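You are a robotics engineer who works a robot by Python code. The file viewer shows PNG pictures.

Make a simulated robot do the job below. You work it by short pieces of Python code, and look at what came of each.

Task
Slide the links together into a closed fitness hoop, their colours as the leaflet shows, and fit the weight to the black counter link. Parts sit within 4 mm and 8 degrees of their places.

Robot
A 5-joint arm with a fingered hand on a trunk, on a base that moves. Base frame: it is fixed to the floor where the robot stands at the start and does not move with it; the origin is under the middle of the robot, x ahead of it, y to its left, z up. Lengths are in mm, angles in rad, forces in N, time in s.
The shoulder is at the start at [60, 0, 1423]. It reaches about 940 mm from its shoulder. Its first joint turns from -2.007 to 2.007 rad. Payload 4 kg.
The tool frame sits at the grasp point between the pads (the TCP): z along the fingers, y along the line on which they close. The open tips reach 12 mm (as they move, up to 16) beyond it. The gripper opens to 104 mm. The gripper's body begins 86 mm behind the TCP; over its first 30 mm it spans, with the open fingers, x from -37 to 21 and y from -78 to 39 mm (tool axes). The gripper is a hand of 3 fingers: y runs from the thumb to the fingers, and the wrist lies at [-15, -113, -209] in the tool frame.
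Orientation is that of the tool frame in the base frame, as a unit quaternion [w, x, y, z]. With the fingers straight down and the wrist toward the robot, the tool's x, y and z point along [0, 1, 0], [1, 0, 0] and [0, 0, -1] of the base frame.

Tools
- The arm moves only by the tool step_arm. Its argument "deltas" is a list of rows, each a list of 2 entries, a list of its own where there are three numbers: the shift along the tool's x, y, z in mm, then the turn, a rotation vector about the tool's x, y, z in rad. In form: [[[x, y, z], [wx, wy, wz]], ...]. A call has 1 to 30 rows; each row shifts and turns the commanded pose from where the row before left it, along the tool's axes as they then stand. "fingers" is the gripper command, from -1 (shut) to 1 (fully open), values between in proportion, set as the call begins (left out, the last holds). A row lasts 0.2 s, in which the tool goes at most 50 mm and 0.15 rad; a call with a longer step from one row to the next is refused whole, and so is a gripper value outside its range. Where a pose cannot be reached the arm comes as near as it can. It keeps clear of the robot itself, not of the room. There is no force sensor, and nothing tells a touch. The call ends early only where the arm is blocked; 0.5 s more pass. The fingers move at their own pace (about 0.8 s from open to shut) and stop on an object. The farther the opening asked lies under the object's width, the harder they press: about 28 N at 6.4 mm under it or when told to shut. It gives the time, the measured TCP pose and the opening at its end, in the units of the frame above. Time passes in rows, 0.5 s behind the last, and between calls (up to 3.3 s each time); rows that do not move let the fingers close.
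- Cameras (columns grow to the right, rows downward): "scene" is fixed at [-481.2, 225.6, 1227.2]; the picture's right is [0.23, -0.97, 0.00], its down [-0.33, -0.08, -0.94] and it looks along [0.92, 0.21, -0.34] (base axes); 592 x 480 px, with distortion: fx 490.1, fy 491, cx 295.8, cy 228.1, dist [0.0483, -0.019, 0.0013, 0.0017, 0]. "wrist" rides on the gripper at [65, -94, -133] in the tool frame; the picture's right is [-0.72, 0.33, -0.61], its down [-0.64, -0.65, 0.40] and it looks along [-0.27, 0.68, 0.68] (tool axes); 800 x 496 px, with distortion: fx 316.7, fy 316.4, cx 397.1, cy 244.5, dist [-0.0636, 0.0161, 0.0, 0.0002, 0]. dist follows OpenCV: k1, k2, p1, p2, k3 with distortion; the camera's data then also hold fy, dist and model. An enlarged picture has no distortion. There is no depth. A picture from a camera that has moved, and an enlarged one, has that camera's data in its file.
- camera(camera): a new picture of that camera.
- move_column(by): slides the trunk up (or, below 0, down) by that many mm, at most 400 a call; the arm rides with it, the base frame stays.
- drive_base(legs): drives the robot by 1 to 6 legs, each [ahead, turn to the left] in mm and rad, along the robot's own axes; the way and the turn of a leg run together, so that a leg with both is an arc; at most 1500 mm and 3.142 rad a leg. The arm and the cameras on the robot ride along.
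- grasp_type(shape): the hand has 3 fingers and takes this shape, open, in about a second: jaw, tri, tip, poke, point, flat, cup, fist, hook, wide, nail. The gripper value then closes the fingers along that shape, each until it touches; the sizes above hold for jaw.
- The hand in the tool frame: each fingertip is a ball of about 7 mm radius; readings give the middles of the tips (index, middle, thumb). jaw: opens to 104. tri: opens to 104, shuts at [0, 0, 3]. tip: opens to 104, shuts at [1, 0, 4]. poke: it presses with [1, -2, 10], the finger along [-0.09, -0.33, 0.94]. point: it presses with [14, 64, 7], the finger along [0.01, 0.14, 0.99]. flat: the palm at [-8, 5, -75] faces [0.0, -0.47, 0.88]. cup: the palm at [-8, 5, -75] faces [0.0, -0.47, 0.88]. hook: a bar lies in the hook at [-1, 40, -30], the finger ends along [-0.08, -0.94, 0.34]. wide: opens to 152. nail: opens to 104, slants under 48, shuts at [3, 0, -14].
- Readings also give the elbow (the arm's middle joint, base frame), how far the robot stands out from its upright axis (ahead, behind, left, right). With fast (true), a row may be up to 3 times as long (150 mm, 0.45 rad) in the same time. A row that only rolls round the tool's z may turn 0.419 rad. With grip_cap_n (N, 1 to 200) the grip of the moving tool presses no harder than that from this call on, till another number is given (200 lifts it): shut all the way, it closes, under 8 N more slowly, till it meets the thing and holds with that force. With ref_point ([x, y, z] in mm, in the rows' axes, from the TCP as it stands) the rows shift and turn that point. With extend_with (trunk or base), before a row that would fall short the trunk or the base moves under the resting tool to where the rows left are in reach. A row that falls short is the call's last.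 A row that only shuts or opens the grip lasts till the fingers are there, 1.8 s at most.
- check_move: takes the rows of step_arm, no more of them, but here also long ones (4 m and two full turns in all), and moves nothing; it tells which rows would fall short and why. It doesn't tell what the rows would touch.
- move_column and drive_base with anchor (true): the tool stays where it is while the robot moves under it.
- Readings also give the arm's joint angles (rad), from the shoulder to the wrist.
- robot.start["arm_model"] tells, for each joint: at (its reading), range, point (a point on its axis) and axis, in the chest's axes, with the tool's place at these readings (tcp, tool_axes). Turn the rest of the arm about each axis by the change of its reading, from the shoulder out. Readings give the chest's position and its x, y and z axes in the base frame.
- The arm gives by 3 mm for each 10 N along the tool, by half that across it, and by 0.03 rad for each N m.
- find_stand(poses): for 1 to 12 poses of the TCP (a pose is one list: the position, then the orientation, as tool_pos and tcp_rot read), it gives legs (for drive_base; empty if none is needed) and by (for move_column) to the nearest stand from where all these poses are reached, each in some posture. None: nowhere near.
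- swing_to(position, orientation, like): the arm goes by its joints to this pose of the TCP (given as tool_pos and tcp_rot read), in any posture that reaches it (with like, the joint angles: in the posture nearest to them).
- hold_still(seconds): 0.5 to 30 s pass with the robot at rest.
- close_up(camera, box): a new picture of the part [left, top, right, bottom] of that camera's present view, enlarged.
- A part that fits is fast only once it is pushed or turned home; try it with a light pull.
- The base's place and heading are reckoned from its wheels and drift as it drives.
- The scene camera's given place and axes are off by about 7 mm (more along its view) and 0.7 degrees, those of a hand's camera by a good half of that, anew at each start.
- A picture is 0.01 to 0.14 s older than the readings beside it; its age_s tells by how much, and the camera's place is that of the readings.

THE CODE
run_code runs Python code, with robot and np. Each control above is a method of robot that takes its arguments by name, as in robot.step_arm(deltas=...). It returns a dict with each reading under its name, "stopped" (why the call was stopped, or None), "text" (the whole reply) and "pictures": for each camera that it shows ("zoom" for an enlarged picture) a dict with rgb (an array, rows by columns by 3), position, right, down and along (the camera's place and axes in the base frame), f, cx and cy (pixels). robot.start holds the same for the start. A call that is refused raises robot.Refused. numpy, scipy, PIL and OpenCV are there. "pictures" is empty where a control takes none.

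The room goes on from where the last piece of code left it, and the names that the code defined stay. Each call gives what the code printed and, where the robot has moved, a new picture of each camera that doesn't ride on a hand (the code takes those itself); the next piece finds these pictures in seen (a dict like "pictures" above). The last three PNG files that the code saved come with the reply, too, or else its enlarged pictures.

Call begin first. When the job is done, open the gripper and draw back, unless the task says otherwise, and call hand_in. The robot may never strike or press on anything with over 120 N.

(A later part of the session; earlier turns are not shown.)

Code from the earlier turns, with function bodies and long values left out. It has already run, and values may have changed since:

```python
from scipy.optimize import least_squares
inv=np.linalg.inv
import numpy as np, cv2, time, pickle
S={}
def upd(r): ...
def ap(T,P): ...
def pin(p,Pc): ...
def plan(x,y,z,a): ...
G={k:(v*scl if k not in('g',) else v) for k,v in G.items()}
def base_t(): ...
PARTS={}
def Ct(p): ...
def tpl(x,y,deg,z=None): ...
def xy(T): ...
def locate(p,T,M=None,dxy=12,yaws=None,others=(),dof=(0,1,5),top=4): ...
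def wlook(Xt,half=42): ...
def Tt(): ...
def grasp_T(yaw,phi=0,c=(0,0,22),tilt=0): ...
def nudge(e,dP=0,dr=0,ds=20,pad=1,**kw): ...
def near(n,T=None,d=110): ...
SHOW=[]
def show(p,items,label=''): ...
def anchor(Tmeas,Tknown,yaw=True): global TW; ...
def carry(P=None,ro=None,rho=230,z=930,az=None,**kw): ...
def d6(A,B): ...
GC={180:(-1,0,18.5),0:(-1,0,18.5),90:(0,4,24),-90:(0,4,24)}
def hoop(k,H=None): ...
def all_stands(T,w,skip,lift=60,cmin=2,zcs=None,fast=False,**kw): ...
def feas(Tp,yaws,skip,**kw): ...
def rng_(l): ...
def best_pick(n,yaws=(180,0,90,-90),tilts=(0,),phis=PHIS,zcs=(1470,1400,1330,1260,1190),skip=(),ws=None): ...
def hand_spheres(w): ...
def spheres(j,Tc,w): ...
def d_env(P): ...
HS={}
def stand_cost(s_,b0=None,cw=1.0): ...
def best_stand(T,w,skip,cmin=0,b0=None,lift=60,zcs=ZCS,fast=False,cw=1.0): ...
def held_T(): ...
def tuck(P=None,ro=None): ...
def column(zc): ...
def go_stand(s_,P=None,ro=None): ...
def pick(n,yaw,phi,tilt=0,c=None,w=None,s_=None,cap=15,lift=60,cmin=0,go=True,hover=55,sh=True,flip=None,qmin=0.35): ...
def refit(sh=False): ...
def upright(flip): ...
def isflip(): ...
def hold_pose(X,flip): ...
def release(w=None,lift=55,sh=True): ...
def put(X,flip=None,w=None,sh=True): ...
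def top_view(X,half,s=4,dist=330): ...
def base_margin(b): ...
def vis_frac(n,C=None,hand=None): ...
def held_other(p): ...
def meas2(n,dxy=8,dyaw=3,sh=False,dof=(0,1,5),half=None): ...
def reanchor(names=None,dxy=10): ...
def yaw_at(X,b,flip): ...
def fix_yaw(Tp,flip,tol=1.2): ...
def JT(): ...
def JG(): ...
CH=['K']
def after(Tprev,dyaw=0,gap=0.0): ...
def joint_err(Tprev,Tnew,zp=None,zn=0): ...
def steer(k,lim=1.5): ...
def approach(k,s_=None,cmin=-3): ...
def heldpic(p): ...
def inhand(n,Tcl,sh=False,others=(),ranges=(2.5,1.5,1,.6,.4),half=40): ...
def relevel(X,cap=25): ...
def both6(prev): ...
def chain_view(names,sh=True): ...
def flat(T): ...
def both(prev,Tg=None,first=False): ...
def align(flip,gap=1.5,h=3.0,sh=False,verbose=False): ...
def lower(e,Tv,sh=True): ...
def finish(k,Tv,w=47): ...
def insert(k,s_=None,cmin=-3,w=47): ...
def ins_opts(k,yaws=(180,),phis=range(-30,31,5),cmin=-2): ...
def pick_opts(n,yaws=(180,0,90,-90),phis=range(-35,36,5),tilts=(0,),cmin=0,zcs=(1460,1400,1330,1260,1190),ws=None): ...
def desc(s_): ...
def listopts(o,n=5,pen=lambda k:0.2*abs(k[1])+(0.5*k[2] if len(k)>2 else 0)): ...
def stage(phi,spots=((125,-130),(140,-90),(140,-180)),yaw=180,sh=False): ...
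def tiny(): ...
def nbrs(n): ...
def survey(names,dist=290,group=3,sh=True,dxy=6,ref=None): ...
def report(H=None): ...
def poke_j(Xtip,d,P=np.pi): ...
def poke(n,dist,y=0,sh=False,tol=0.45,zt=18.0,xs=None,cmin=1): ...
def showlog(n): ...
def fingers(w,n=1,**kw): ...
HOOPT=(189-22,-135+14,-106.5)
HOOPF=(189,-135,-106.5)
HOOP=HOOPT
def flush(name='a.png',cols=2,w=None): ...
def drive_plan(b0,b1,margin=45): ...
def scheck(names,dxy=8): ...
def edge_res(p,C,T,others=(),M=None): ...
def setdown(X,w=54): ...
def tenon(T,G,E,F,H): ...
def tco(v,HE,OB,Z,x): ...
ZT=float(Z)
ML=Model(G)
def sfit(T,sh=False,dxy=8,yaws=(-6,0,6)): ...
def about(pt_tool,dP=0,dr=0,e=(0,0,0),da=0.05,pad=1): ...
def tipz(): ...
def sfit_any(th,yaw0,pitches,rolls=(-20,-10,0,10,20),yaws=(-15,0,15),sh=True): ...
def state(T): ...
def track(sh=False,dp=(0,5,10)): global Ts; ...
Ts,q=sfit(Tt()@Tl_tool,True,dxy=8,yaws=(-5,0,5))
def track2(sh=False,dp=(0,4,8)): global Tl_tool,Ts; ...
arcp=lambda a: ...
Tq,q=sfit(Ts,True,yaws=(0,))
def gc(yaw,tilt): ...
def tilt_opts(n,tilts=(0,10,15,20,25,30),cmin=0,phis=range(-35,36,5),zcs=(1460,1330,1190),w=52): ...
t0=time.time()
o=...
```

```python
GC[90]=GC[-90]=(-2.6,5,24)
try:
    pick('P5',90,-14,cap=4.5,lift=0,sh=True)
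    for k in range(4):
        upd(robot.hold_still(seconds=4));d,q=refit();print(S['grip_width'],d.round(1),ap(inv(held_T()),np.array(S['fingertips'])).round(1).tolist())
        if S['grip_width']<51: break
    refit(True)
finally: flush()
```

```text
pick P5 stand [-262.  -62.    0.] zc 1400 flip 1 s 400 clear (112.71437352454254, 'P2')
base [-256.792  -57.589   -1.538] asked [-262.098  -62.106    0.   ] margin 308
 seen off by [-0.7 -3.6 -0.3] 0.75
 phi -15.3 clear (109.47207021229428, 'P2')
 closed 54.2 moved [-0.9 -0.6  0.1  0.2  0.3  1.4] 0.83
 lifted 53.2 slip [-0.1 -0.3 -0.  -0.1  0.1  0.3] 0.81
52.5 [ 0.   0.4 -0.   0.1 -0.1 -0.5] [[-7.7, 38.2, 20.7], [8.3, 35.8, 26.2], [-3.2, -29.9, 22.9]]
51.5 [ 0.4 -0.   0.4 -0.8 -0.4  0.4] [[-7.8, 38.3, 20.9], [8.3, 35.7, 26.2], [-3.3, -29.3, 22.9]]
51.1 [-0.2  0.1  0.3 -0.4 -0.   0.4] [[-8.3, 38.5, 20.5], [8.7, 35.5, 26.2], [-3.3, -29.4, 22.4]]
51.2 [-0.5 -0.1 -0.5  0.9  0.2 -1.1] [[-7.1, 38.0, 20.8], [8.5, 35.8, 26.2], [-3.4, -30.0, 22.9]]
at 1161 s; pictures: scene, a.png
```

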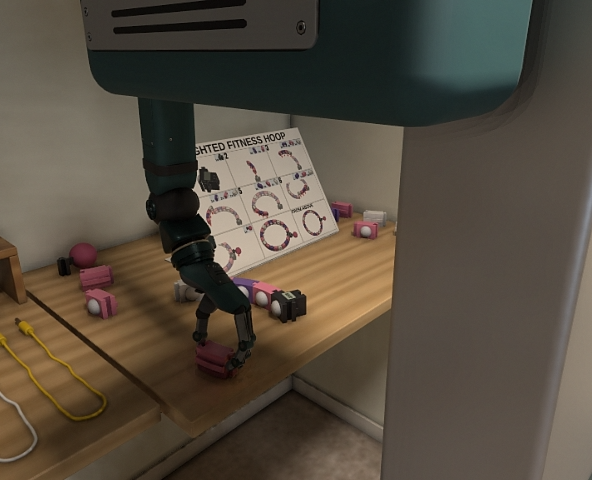

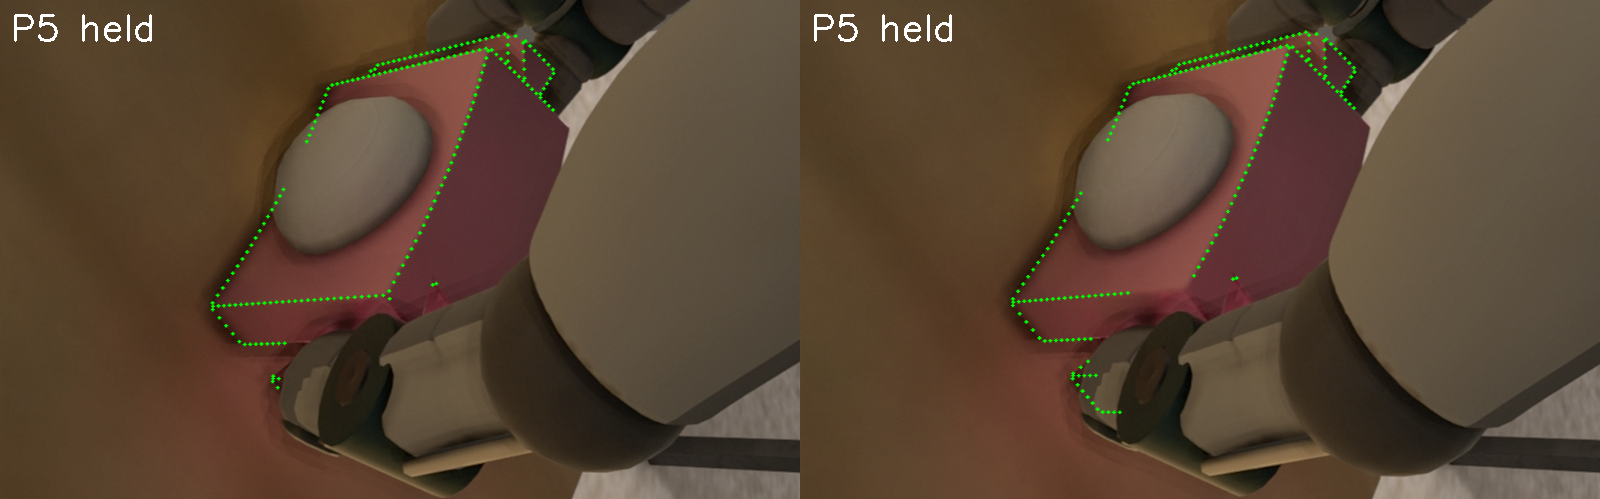

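```python
import time,inspect,os,glob
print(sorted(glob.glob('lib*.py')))
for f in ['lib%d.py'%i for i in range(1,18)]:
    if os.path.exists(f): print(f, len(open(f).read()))
print(CH, HOOP, HS)
print({k:xy(v) for k,v in PARTS.items()})
```

```text
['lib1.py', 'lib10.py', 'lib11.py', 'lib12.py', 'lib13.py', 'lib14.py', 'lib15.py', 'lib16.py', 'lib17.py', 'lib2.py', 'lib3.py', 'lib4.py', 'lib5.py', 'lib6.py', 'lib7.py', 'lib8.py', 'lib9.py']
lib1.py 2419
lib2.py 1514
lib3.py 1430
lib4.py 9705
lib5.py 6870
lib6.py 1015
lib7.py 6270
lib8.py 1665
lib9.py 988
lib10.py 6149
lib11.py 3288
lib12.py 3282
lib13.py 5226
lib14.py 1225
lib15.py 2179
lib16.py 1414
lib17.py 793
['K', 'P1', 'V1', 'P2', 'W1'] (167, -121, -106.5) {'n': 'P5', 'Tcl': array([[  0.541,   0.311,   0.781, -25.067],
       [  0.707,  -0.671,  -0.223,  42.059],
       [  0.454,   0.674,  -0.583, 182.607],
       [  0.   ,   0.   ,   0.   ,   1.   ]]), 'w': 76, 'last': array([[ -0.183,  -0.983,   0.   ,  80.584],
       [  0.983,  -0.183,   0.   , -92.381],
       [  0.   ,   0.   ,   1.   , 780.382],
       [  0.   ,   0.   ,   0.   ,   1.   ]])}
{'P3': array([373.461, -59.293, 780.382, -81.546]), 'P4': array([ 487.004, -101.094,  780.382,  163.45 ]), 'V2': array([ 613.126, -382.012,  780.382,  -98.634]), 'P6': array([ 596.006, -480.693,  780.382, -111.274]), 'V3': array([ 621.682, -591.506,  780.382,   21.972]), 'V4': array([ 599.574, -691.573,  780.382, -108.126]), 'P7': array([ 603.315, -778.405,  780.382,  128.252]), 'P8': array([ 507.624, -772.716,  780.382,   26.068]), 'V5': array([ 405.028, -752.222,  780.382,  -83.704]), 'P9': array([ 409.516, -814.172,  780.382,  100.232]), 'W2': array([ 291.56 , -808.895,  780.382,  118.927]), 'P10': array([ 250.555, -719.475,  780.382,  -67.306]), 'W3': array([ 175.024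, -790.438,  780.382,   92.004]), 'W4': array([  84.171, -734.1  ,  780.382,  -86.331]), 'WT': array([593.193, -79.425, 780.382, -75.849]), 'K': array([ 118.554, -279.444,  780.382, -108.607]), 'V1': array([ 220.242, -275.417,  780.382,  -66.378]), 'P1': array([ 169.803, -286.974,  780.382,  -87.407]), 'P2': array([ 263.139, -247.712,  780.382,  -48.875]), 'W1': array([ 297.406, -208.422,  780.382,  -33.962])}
at 1161 s; pictures: none, as the robot has not moved
```

```python
print(S['grip_width'], xy(Tt()@held_T()))
T0_cl=HS['Tcl'].copy()
nudge([0,0,25],ds=8)
d,q=refit(sh=True); print(S['grip_width'],d.round(2),q)
print(xy(Tt()@held_T()))
robot.hold_still(seconds=3); 
d,q=refit(sh=True); print(S['grip_width'],d.round(2),q)
flush()
```

```text
51.2 [ 80.634 -92.875 780.948 101.662]
51.0 [ 0.   -0.38  0.17 -0.21 -0.5   0.16] {'q': 0.77, 'rms': 0.076, 'n': 158}
[ 83.081 -93.998 806.434 101.727]
51.0 [ 0.12  0.24 -0.17  0.19 -0.13  0.12] {'q': 0.78, 'rms': 0.081, 'n': 162}
at 1166 s; pictures: scene, a.png
```

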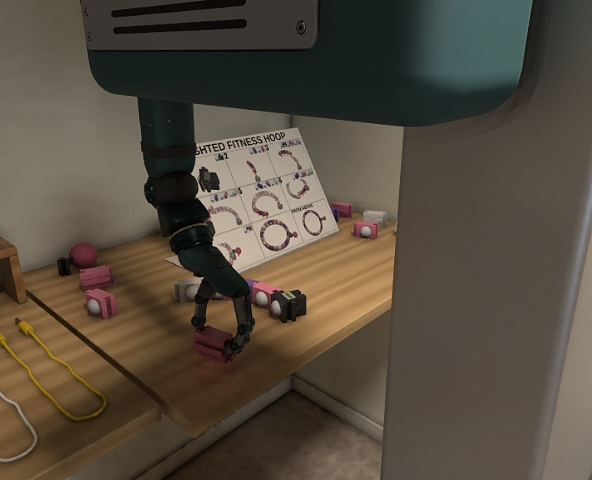

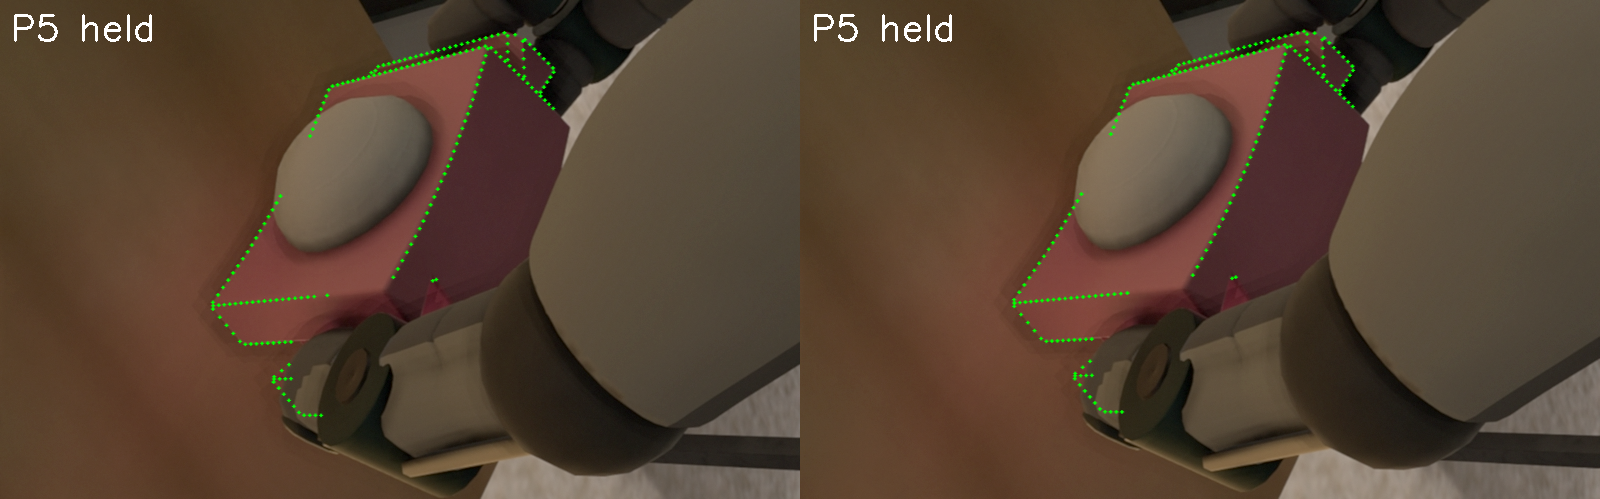

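```python
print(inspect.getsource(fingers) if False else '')
nudge([0,0,ZT+5-(Tt()@held_T())[2,3]],ds=8)
refit()
nudge([0,0,ZT-0.5-(Tt()@held_T())[2,3]],ds=3)
release(w=76)
print(S['grip_width'])
o=ins_opts(5); print({k:desc(v) for k,v in o.items()})
for phi in (10,14,20):
    s_=best_stand(PARTS['P5']@grasp_T(180,phi,GC[180]),54,('P5',)); print(phi, desc(s_) if s_ else None)
flush()
```

```text
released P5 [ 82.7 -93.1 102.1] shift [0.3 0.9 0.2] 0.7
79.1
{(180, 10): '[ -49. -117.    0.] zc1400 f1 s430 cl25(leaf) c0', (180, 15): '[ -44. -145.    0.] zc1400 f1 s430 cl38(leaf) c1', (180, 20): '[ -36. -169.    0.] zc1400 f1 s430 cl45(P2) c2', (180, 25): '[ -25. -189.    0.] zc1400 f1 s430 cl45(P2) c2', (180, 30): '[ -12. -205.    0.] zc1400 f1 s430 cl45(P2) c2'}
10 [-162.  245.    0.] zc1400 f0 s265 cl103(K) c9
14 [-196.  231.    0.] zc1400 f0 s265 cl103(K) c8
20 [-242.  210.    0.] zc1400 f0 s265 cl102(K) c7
at 1169 s; pictures: scene, a.png
```

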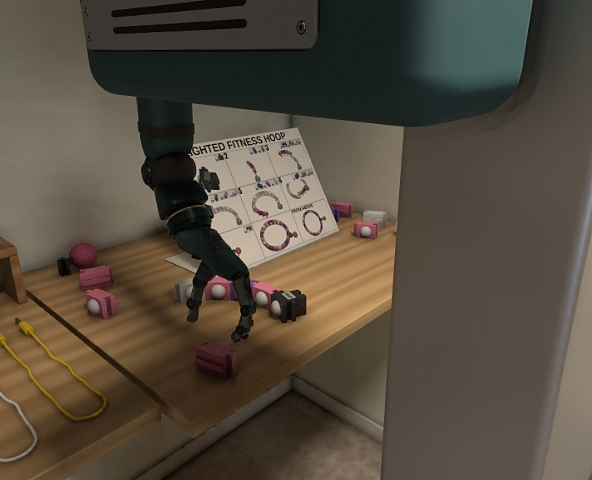

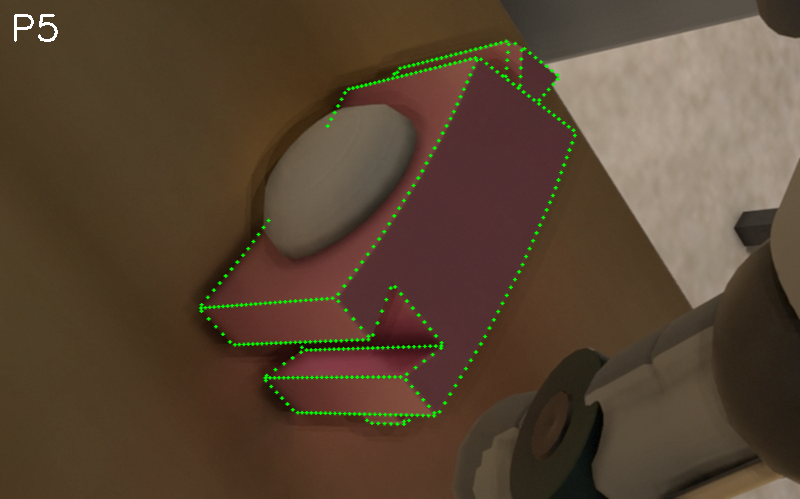

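```python
t0=time.time()
pick('P5',180,15,sh=False)
print(time.time()-t0)
insert(5)
print(time.time()-t0)
flush()
```

```text
pick P5 stand [-204.  228.    0.] zc 1400 flip 0 s 265 clear (102.44857922122958, 'K')
base [-201.024  225.745   -0.015] asked [-204.184  227.833    0.   ] margin 254
 seen off by [-5.5 -0.9 -0.4] 0.79
 phi 14.5 clear (102.47245488446725, 'K')
 closed 35.8 moved [ 0.7  0.2  0.1  0.1 -0.1 -0.4] 0.9
 lifted 34.6 slip [-0.3  0.3 -0.5  1.   0.2  0.3] 0.84
42.59116196632385
insert stand [-134. -152.    0.] zc 1400 flip 1 s 520 clear (39.01026639589245, 'leaf') steer -0.75
base [-137.341 -151.003   -0.201] asked [-134.374 -151.786    0.   ] margin 192
 anchored on W1 [-2.8  1.9  0.4] 0.68
 yaw off by 1.1
 yaw off by -0.1
 anchored on W1 [0.3 0.4 0.2] 0.71
 yaw off by -1.2
 yaw off by -0.1
  aligned [ 0.16  1.45  3.4  -0.63 -0.98 -0.03] its 4 0.84 0.6 207
  seated [ -1.08   1.07 -38.98  -2.28   1.46   0.3 ] slip [-1.  -0.1 -0.7  2.5 -0.1 -1.7] prev moved [-1.2  0.7  0.4] 0.8 0.7
 released P5 [ 317.9 -161.5  -16.6] shift [-0.  -1.5  1.2] 0.71
DONE 5 P5 joint [-1.28  0.64 -2.06 -1.3 ] [0.64, 0.66] off the circle [-9.1  4.  -0.5]
150.03284811973572
at 1238 s; pictures: scene, a.png
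```

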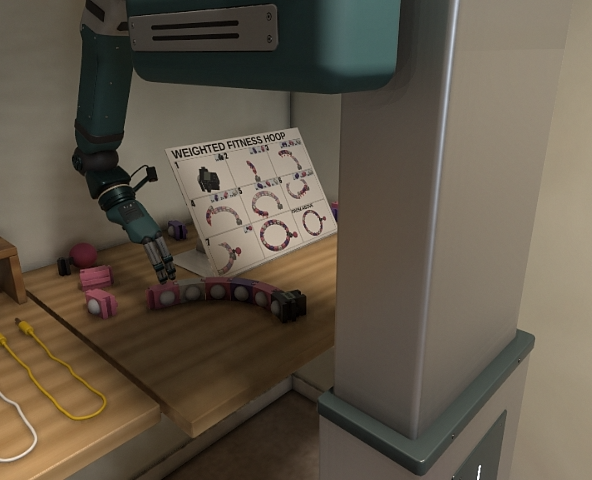

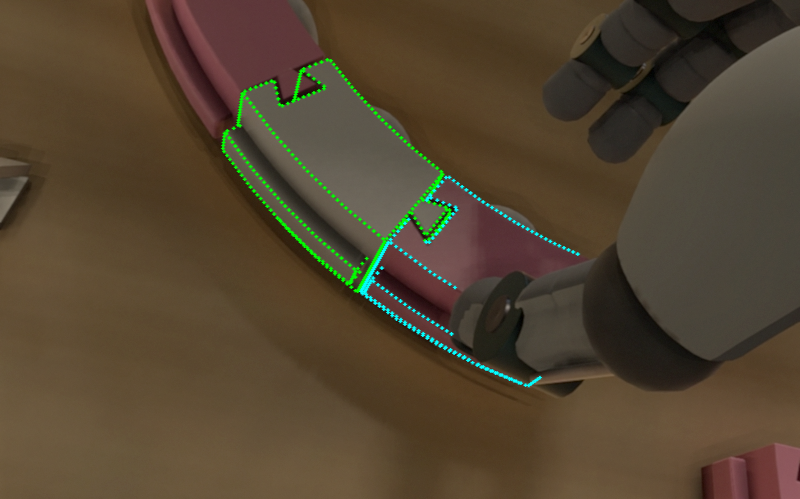

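```python
o=survey(CH[::-1],ref=['P3','P4'])
report(HOOPT);print();report(HOOPF)
print(base_t())
flush()
```

```text
anchored on P4 [ 1.1 -6.2 -0.4] 0.6
 0 K    radial  -0.8 along  -3.7 yaw  -1.9 | joint  0.00  0.00 bend  0.00
 1 P1   radial  -1.4 along  -2.9 yaw   1.4 | joint  0.02  0.60 bend  3.27
 2 V1   radial  -4.5 along  -1.4 yaw   4.9 | joint  0.20  0.82 bend  3.54
 3 P2   radial  -9.0 along   1.0 yaw   4.4 | joint -0.13  0.37 bend -0.58
 4 W1   radial -10.9 along   4.9 yaw   1.2 | joint -0.02  0.71 bend -3.18
 5 P5   radial  -9.5 along   8.9 yaw   0.1 | joint -0.13  0.77 bend -1.13

 0 K    radial  -8.0 along -28.8 yaw  -1.9 | joint  0.00  0.00 bend  0.00
 1 P1   radial -16.0 along -24.5 yaw   1.4 | joint  0.02  0.60 bend  3.27
 2 V1   radial -25.0 along -17.4 yaw   4.9 | joint  0.20  0.82 bend  3.54
 3 P2   radial -33.5 along  -7.9 yaw   4.4 | joint -0.13  0.37 bend -0.58
 4 W1   radial -36.9 along   3.9 yaw   1.2 | joint -0.02  0.71 bend -3.18
 5 P5   radial -34.6 along  16.1 yaw   0.1 | joint -0.13  0.77 bend -1.13
[-141.082 -149.407   -0.18 ]
at 1249 s; pictures: scene, a.png
```

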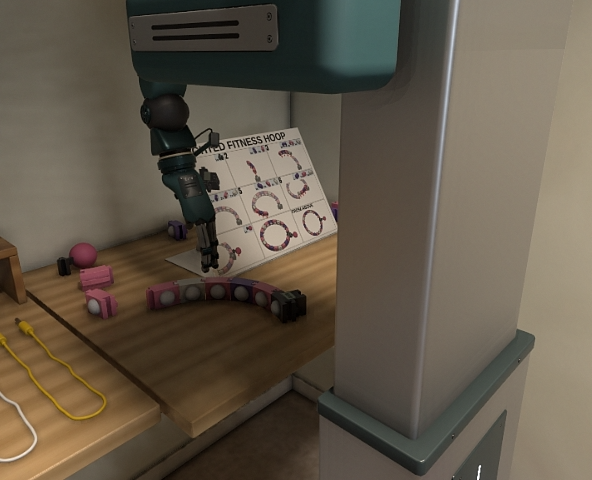

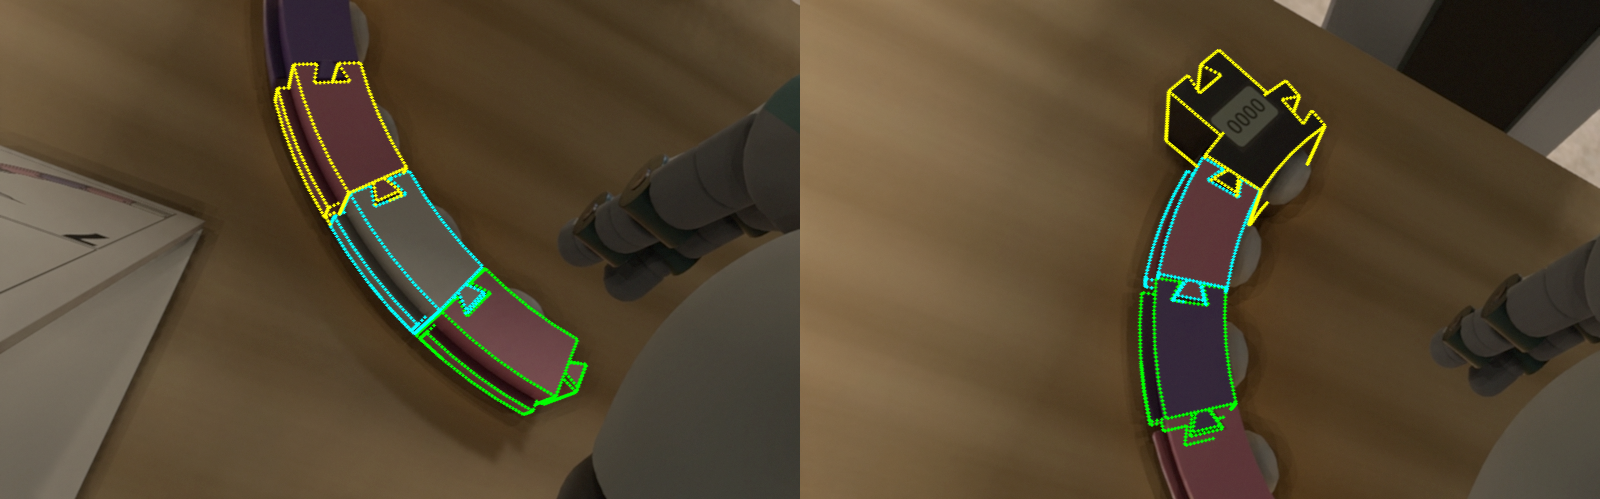

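```python
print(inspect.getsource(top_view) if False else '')
p=o['P5'][2]
n='V1'
D=hoop(2,HOOPF)[:3,3]-PARTS[n][:3,3];print(D)
for yaw in (180,0):
  for phi in range(-30,31,10):
    s_=best_stand(PARTS[n]@grasp_T(yaw,phi,GC[yaw]),54,tuple(CH),fast=True)
    s2=best_stand(plan(*D,0)@PARTS[n]@grasp_T(yaw,phi,GC[yaw]),54,tuple(CH),fast=True)
    print(yaw,phi,desc(s_) if s_ else None,'|',desc(s2) if s2 else None)
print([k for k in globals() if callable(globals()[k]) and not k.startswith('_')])
```

```text
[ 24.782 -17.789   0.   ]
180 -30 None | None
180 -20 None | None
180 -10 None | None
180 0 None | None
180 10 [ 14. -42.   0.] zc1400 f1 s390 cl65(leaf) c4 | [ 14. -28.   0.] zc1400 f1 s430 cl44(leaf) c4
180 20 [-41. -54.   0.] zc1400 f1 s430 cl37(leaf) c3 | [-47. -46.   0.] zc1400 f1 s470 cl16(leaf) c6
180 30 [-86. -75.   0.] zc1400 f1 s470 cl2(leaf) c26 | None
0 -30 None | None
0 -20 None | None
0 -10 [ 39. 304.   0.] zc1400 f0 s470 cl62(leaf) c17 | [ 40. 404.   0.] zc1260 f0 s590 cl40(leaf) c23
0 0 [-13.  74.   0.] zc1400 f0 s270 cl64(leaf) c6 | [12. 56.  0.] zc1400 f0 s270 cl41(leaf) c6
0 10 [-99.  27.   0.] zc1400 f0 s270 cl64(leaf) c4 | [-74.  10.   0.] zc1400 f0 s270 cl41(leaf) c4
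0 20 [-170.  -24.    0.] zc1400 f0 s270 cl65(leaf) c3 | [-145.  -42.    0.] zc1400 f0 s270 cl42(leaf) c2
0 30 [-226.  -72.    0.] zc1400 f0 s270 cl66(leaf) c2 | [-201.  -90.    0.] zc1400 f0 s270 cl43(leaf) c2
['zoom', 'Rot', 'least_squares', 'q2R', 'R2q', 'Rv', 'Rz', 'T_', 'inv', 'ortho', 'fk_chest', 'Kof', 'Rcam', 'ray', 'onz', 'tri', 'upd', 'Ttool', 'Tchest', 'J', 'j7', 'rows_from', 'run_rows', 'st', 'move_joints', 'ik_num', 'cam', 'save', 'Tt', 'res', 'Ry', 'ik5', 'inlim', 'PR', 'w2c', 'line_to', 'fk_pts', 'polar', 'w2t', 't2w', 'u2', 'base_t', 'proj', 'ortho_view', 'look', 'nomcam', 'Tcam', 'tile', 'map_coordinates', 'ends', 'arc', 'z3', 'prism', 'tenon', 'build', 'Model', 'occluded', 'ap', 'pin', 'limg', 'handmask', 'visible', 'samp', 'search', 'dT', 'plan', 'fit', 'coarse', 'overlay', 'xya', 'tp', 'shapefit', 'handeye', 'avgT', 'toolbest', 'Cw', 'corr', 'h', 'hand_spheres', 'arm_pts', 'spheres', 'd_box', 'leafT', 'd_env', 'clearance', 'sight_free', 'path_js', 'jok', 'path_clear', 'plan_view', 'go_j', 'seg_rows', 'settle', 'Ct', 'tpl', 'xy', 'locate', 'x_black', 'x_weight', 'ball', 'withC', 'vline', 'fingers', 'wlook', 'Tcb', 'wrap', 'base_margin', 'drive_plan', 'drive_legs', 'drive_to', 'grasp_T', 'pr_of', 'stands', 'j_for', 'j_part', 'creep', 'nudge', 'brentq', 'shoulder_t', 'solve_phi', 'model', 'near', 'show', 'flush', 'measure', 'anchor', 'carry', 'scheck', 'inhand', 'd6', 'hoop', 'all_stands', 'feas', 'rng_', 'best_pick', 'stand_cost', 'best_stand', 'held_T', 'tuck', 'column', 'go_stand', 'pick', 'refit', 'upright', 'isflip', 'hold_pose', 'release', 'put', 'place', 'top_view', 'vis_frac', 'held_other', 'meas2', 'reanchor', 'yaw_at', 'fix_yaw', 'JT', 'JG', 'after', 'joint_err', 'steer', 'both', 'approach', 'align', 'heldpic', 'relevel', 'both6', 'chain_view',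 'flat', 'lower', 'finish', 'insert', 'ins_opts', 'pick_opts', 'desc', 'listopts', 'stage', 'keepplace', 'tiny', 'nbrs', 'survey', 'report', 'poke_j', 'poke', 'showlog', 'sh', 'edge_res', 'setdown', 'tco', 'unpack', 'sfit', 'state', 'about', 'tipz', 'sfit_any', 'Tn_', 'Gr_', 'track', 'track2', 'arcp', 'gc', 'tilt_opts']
at 1249 s; pictures: none, as the robot has not moved
```

```python
n='V1'
D=hoop(2,HOOPF)[:3,3]-PARTS[n][:3,3]
pick(n,0,18,lift=0,skip=nbrs(n),sh=False)
T_before=Tt()@held_T()
nudge([D[0]-1,D[1]+1,0],ds=3)
d,q=refit(sh=True);print(d.round(1),q)
T_after=Tt()@held_T();print(xy(T_before),xy(T_after))
DD=flat(T_after)@inv(flat(T_before))
for m in CH:
    if m!=n: PARTS[m]=flat(plan(*(T_after[:3,3]-T_before[:3,3])*[1,1,0],0)@PARTS[m])
release(w=54,sh=False)
HOOP=HOOPF
o=survey(CH[::-1],ref=['P3','P4'],dxy=10)
report(HOOPF)
flush()
```

```text
pick V1 stand [-154.  -17.    0.] zc 1400 flip 0 s 265 clear (42.6325595621915, 'K')
base [-155.613  -18.196    0.066] asked [-153.663  -17.047    0.   ] margin 210
 seen off by [ 0.6  2.  -0.6] 0.91
 phi 19.1 clear (42.068259951127054, 'K')
 closed 35.2 moved [ 1.8 -0.2 -1.2  0.2  0.8 -0.9] 0.7
 lifted 35.6 slip [-0.8 -0.1  1.2  0.  -0.7  0.1] 0.68
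[ 0.  -0.3 -0.2 -0.6 -0.3  0.2] {'q': 0.71, 'rms': 0.118, 'n': 163}
[ 218.931 -273.035  780.182  -66.315] [ 244.428 -289.637  779.986  -65.853]
 released V1 [ 244.4 -288.5  -65.8] shift [-0.   1.1  0.1] 0.91
 no anchor
poor fit P5 {'q': 0.12, 'rms': 0.148, 'n': 40}
 0 K    radial   2.3 along   0.3 yaw  -1.5 | joint  0.00  0.00 bend  0.00
 1 P1   radial   2.3 along   0.0 yaw   1.7 | joint -0.15  0.60 bend  3.15
 2 V1   radial  -0.4 along   0.2 yaw   4.8 | joint  0.01  0.66 bend  3.13
 3 P2   radial  -6.3 along   1.9 yaw   7.6 | joint -0.78  1.10 bend  2.80
 4 W1   radial -13.3 along   4.9 yaw  10.6 | joint -0.00  0.71 bend  3.00
 5 P5   radial  -5.4 along   7.4 yaw   0.1 | joint 11.15 -2.45 bend -10.54
at 1293 s; pictures: scene, a.png
```

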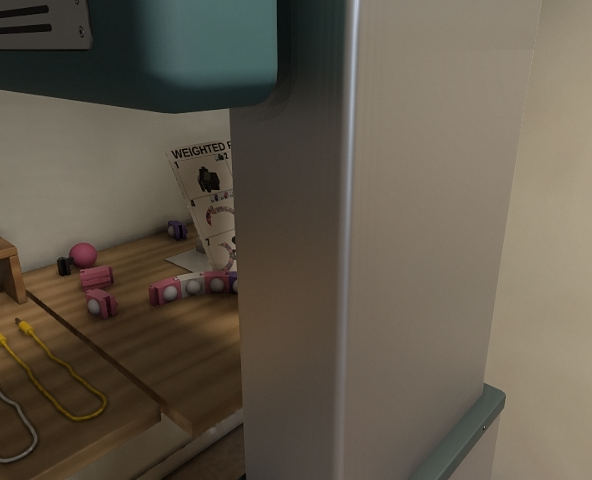

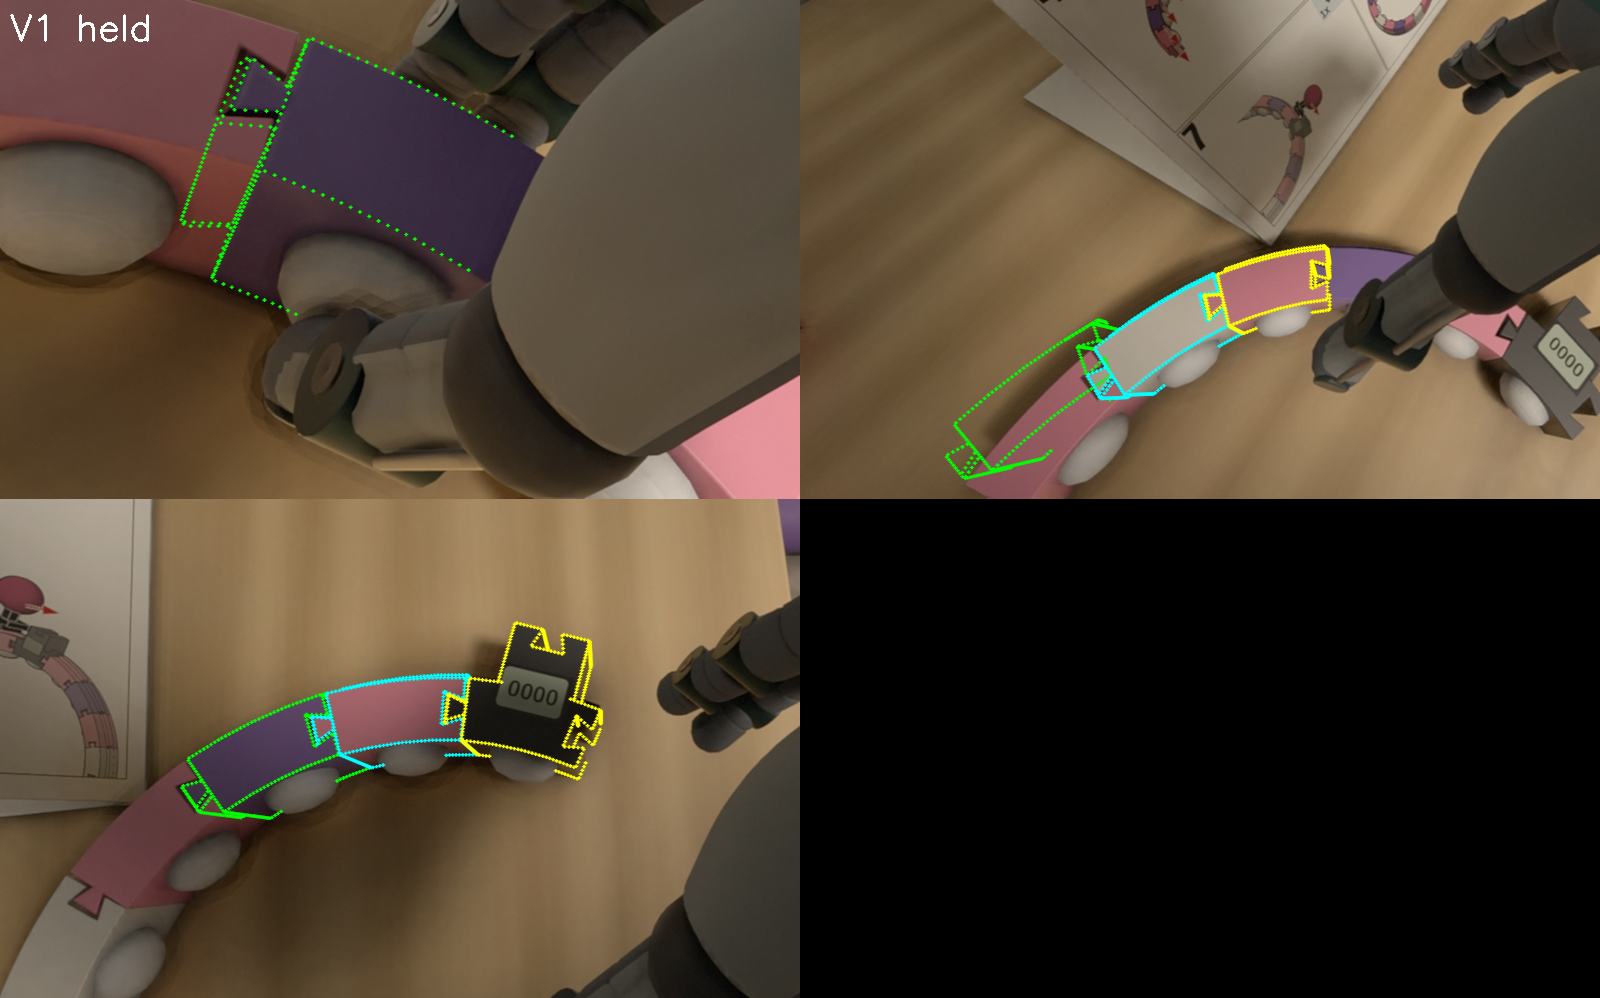

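```python
PARTS['P5']=flat(after(PARTS['W1'],3,0.7))
p=o['P5'][2]
T,q=locate(p,PARTS['P5'],ML,dxy=4,yaws=np.radians([-3,0,3]),others=near('P5'),top=2);print(xy(T),q);PARTS['P5']=T
report()
o2=survey(['P2','W1','P5'],sh=False)
report()
p=wlook([305,-278,ZT+10],45);C=Ct(p)
im=p['rgb'].copy()
for X in [(310,-281,ZT),(310,-281,ZT+3)]:
    u=pin(p,ap(inv(C),np.array([X],float)))[0];cv2.circle(im,(int(u[0]),int(u[1])),3,(0,255,0),-1)
SHOW.append(im);flush()
```

```text
[ 328.093 -165.848  780.382   -2.795] {'q': 0.92, 'rms': 0.11, 'n': 123}
 0 K    radial   2.3 along   0.3 yaw  -1.5 | joint  0.00  0.00 bend  0.00
 1 P1   radial   2.3 along   0.0 yaw   1.7 | joint -0.15  0.60 bend  3.15
 2 V1   radial  -0.4 along   0.2 yaw   4.8 | joint  0.01  0.66 bend  3.13
 3 P2   radial  -6.3 along   1.9 yaw   7.6 | joint -0.78  1.10 bend  2.80
 4 W1   radial -13.3 along   4.9 yaw  10.6 | joint -0.00  0.71 bend  3.00
 5 P5   radial -21.8 along   9.9 yaw  13.7 | joint -0.05  0.68 bend  3.10
 0 K    radial   2.3 along   0.3 yaw  -1.5 | joint  0.00  0.00 bend  0.00
 1 P1   radial   2.3 along   0.0 yaw   1.7 | joint -0.15  0.60 bend  3.15
 2 V1   radial  -0.4 along   0.2 yaw   4.8 | joint  0.01  0.66 bend  3.13
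 3 P2   radial  -6.6 along   2.2 yaw   7.5 | joint -1.10  1.38 bend  2.75
 4 W1   radial -13.5 along   5.0 yaw  10.6 | joint -0.03  0.40 bend  3.04
 5 P5   radial -21.9 along   9.8 yaw  13.6 | joint -0.02  0.46 bend  3.05
at 1296 s; pictures: scene, a.png
```

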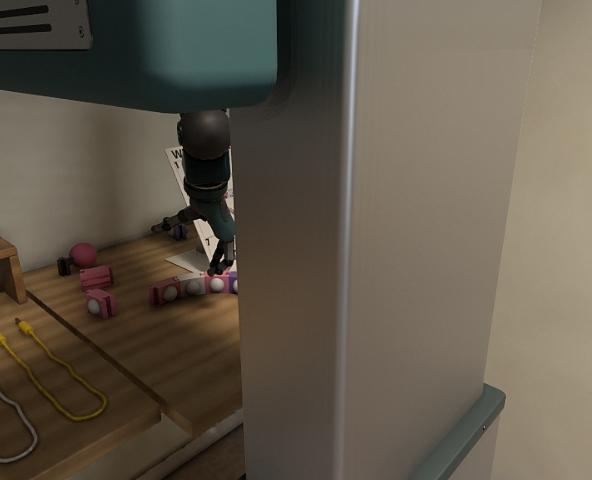

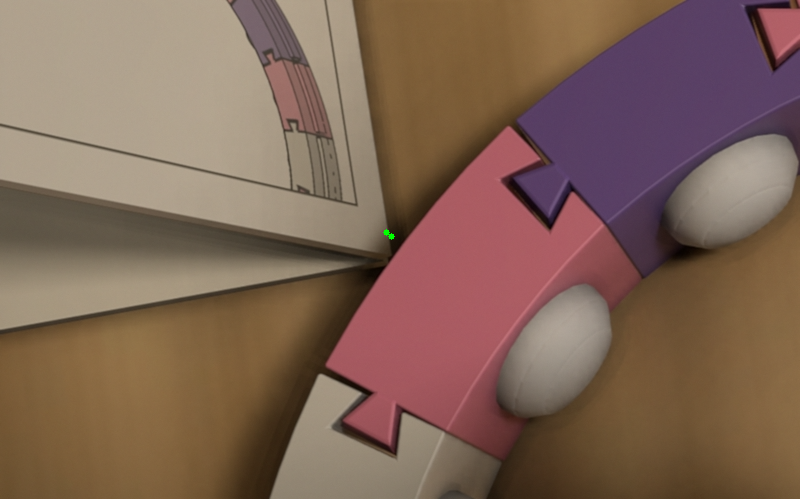

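```python
def rechain(i):
    """guess the links after CH[i] from their joints as last seen"""
    for k in range(i+1,len(CH)):
        PARTS[CH[k]]=flat(PARTS[CH[k-1]]@REL[k])
def keep_rel():
    global REL
    REL={k:inv(PARTS[CH[k-1]])@PARTS[CH[k]] for k in range(1,len(CH))}
keep_rel()
poke('W1',12.5,sh=True)
rechain(4)
PARTS['P2']=flat(PARTS['P2']@plan(3.5,0,0,np.radians(-4)))
o=survey(CH[::-1],dxy=7)
report()
flush()
```

```text
poked W1 asked 12.5 moved 12.8 turn -5.4 steps 2
 0 K    radial   2.0 along   0.8 yaw  -2.1 | joint  0.00  0.00 bend  0.00
 1 P1   radial   3.5 along   1.2 yaw  -1.6 | joint -0.56  1.23 bend  0.44
 2 V1   radial   5.2 along   1.0 yaw  -1.2 | joint -0.00  1.19 bend  0.40
 3 P2   radial   4.5 along  -0.1 yaw   2.0 | joint -0.79  0.60 bend  3.24
 4 W1   radial   1.4 along  -0.6 yaw   5.1 | joint  0.08  0.62 bend  3.12
 5 P5   radial  -4.5 along   0.1 yaw   8.2 | joint  0.01  0.63 bend  3.09
at 1311 s; pictures: scene, a.png
```

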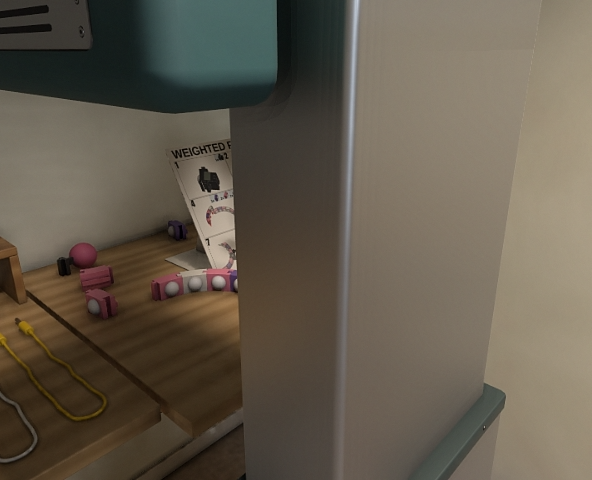

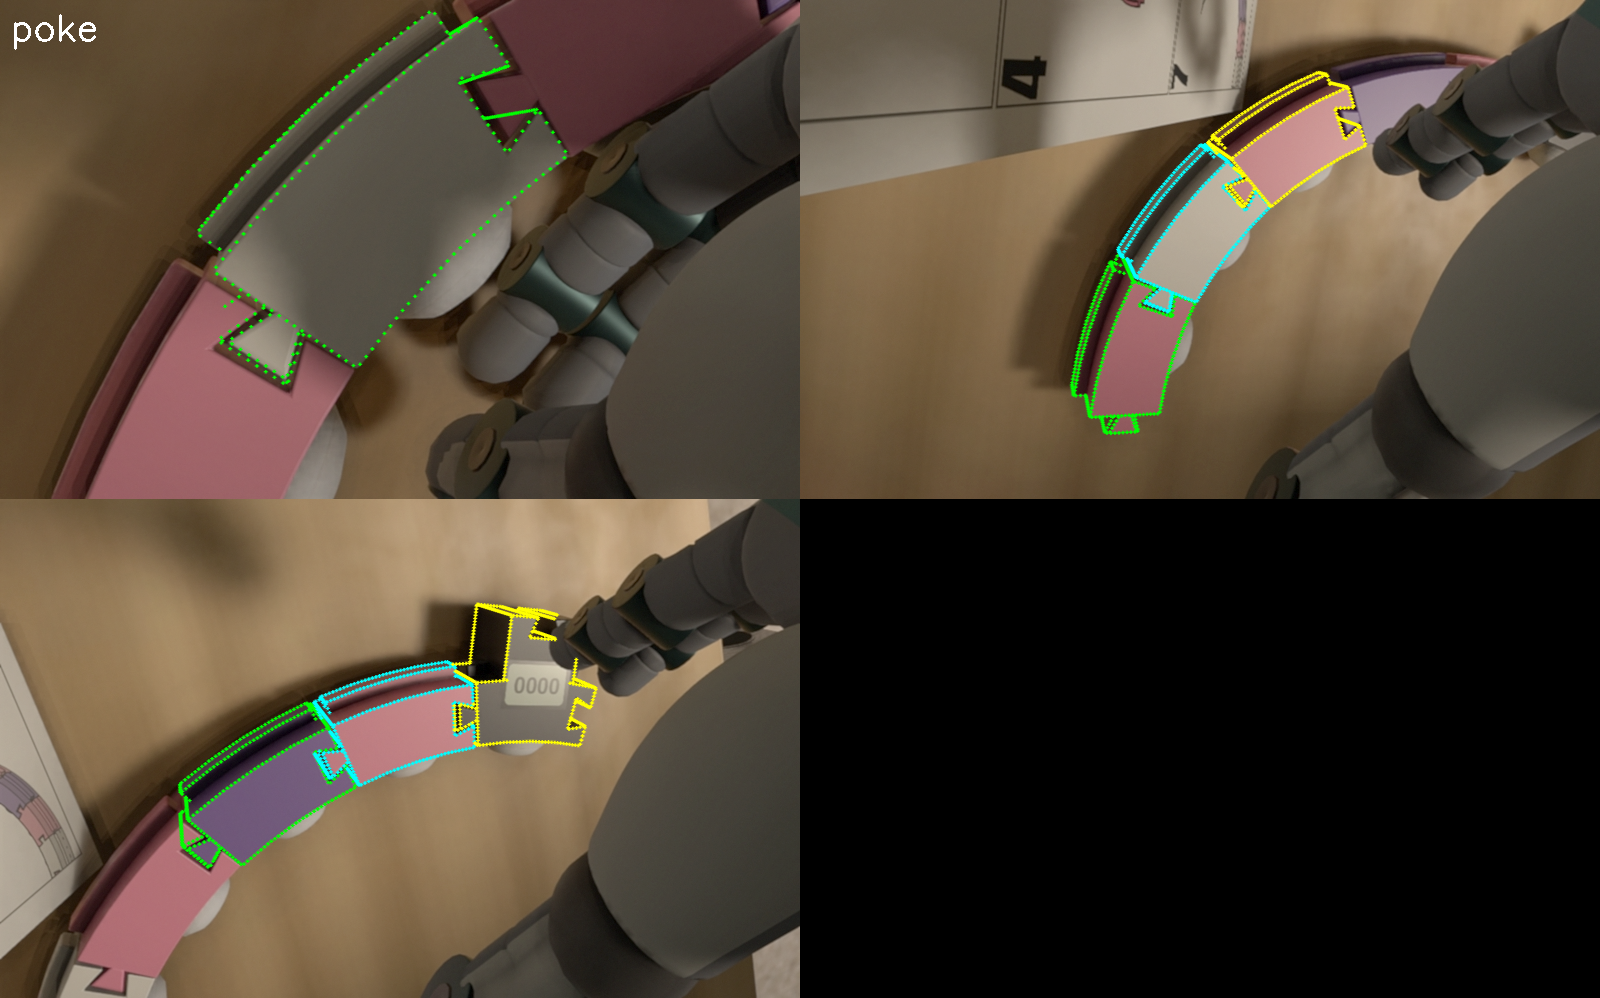

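```python
poke('P5',6.5,sh=False)
o=survey(CH[::-1],dxy=6,sh=False)
report()
flush()
```

```text
lost {'q': 0.32, 'rms': 0.142, 'n': 112}
 poked P5 asked 6.5 moved 7.5 turn -1.6 steps 1
 0 K    radial   2.3 along  -0.4 yaw  -1.6 | joint  0.00  0.00 bend  0.00
 1 P1   radial   3.3 along   0.2 yaw  -1.6 | joint -0.40  1.47 bend -0.01
 2 V1   radial   4.7 along   0.3 yaw  -1.2 | joint -0.02  1.31 bend  0.33
 3 P2   radial   6.3 along   0.2 yaw  -1.4 | joint  0.24  1.71 bend -0.17
 4 W1   radial   7.7 along  -0.9 yaw  -1.8 | joint  0.09  1.09 bend -0.34
 5 P5   radial   7.6 along  -2.7 yaw   1.4 | joint  0.03  0.72 bend  3.13
at 1337 s; pictures: scene, a.png
```

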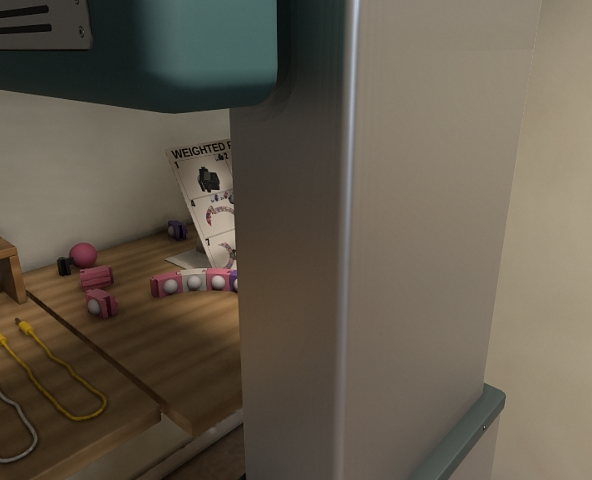

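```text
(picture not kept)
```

```python
RH=G['Rm']+20*0.75/(2*np.pi)
def hoop(k,H=None):
    H=HOOP if H is None else H
    return plan(H[0],H[1],ZT,np.radians(H[2]+18*k))@plan(RH,0,0,0)
def fit_hoop(idx=None):
    idx=range(len(CH)) if idx is None else idx
    def r(H):
        out=[]
        for i in idx:
            D=xy(inv(hoop(i,H))@PARTS[CH[i]]);out+=[D[0],D[1],D[3]*0.4]
        return out
    return tuple(least_squares(r,np.array(HOOP,float)).x.round(1))
print(fit_hoop())
HOOP=fit_hoop();report()
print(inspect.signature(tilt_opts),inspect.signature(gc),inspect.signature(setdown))
t0=time.time()
o=pick_opts('V2',tilts=(0,8),cmin=-2);listopts(o,12);print(time.time()-t0)
print({k:desc(v) for k,v in ins_opts(6).items()})
```

```text
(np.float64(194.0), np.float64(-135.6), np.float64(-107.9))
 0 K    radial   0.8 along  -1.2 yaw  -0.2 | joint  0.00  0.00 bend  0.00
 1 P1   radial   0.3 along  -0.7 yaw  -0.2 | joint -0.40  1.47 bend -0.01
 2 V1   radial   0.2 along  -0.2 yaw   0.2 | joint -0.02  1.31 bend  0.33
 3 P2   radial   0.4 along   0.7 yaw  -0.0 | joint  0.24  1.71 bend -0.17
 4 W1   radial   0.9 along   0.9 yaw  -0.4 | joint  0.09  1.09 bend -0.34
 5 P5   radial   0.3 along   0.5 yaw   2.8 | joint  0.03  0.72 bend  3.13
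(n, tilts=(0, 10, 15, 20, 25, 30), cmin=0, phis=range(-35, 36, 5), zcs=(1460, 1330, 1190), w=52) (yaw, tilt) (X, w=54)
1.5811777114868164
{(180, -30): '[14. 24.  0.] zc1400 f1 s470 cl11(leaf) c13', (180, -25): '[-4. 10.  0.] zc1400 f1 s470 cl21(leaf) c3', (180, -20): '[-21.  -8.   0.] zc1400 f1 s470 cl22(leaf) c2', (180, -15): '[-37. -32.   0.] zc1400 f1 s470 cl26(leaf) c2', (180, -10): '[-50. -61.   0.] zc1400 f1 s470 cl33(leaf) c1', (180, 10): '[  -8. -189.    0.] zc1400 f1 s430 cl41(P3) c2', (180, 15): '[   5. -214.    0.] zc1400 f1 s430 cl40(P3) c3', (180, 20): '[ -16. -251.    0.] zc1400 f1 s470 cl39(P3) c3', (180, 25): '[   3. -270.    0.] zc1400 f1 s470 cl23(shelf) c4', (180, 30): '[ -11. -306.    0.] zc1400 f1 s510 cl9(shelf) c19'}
at 1337 s; pictures: none, as the robot has not moved
```

```python
print(gc(180,15),gc(0,15),gc(90,8) if True else None,GC)
t0=time.time()
o=pick_opts('V2',yaws=(90,-90),tilts=(0,8,15),cmin=-6,ws={90:70,-90:70});listopts(o,12);print(time.time()-t0)
o2=tilt_opts('V2',cmin=-4);listopts(o2,12);print(time.time()-t0)
```

```text
(np.float64(-2.6), 0, np.float64(20.0)) (np.float64(-2.6), 0, np.float64(20.0)) (np.float64(-2.6), 0, np.float64(19.6)) {180: (-2.6, 0, 19.6), 0: (-2.6, 0, 19.6), 90: (-2.6, 5, 24), -90: (-2.6, 5, 24)}
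    (90, -10, 0) [  13. -167.    0.] zc1400 f0 s470 cl-3(leaf) c36
    (90, -15, 0) [  1. -86.   0.] zc1330 f0 s510 cl-3(leaf) c36
    (90, -5, 0) [  32. -245.    0.] zc1400 f0 s430 cl-3(leaf) c43
    (90, -20, 0) [ 28. -26.   0.] zc1400 f0 s510 cl-3(leaf) c40
    (90, -30, 0) [ -6. 153.   0.] zc1190 f0 s630 cl-4(back) c42
    (90, -35, 0) [ 25. 199.   0.] zc1190 f0 s630 cl-4(back) c45
    (90, 5, 8) [-104. -356.  -40.] zc1330 f0 s590 cl-6(back) c49
2.277981996536255
    (0, 20, 30) [ -4. -17.   0.] zc1330 f0 s590 cl3(P6) c27
    (0, 15, 30) [16. 44.  0.] zc1190 f0 s630 cl3(P6) c30
    (0, 25, 30) [ 29. -79.   0.] zc1330 f0 s510 cl-1(leaf) c39
2.927014112472534
at 1337 s; pictures: none, as the robot has not moved
```

```python
OP={}
for n in ['P3','V2','P6','V3','V4','P7','P8','V5','P9']:
    OP[n]=tilt_opts(n,cmin=-1);print(n,xy(PARTS[n])[[0,1,3]].round());listopts(OP[n],5,pen=lambda k:0.1*abs(k[1])+0.3*k[2])
print(gc(0,30),gc(180,30),gc(0,25),gc(180,25))
print(d_env(np.array([[600.,-400,900]])))
```

```text
P3 [373. -59. -82.]
    (0, 35, 0) [-29. 224.   0.] zc1330 f0 s270 cl35(P5) c8
    (0, 30, 0) [ -1. 239.   0.] zc1330 f0 s270 cl37(P5) c9
    (0, 25, 0) [ 30. 254.   0.] zc1330 f0 s270 cl39(P5) c10
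    (0, 35, 10) [-44. 171.   0.] zc1330 f0 s270 cl29(P5) c6
    (0, 30, 10) [-18. 184.   0.] zc1330 f0 s270 cl30(P5) c7
V2 [ 613. -382.  -99.]
    (0, 20, 30) [ -4. -17.   0.] zc1330 f0 s590 cl3(P6) c27
    (0, 15, 30) [16. 44.  0.] zc1190 f0 s630 cl3(P6) c30
P6 [ 596. -481. -111.]
V3 [ 622. -592.   22.]
    (0, -30, 15) [  -2. -330.    0.] zc1330 f0 s510 cl3(leaf) c30
    (0, -35, 20) [   8. -220.    0.] zc1330 f0 s550 cl2(back) c31
    (0, -25, 15) [ -41. -346.  -20.] zc1330 f0 s550 cl2(back) c34
    (0, -30, 20) [   4. -257.    0.] zc1330 f0 s550 cl-0(back) c34
    (0, -35, 15) [  38. -307.    0.] zc1330 f0 s470 cl-1(leaf) c44
V4 [ 600. -692. -108.]
P7 [ 603. -778.  128.]
    (180, 5, 15) [  12. -342.    0.] zc1190 f0 s630 cl7(leaf) c28
    (180, 5, 20) [ -26. -358.    0.] zc1190 f0 s670 cl0(leaf) c46
P8 [ 508. -773.   26.]
V5 [ 405. -752.  -84.]
    (180, 25, 15) [  -7. -369.    0.] zc1190 f1 s630 cl3(leaf) c40
    (180, 25, 10) [  32. -350.    0.] zc1190 f1 s630 cl-0(P9) c45
    (180, 25, 20) [ -81. -356.  -20.] zc1190 f1 s670 cl1(leaf) c48
P9 [ 410. -814.  100.]
(np.float64(2.0), 0, np.float64(25.5)) (np.float64(-4.5), 0, np.float64(25.5)) (np.float64(0.5), 0, np.float64(23.6)) (np.float64(-4.5), 0, np.float64(23.6))
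{'table': array([119.618]), 'back': array([78.]), 'right': array([475.]), 'leaf': array([187.38]), 'plate': array([146.432]), 'strut': array([135.276]), 'shelf': array([415.]), 'mic': array([450.]), 'cab': array([1413.542])}
at 1337 s; pictures: none, as the robot has not moved
```

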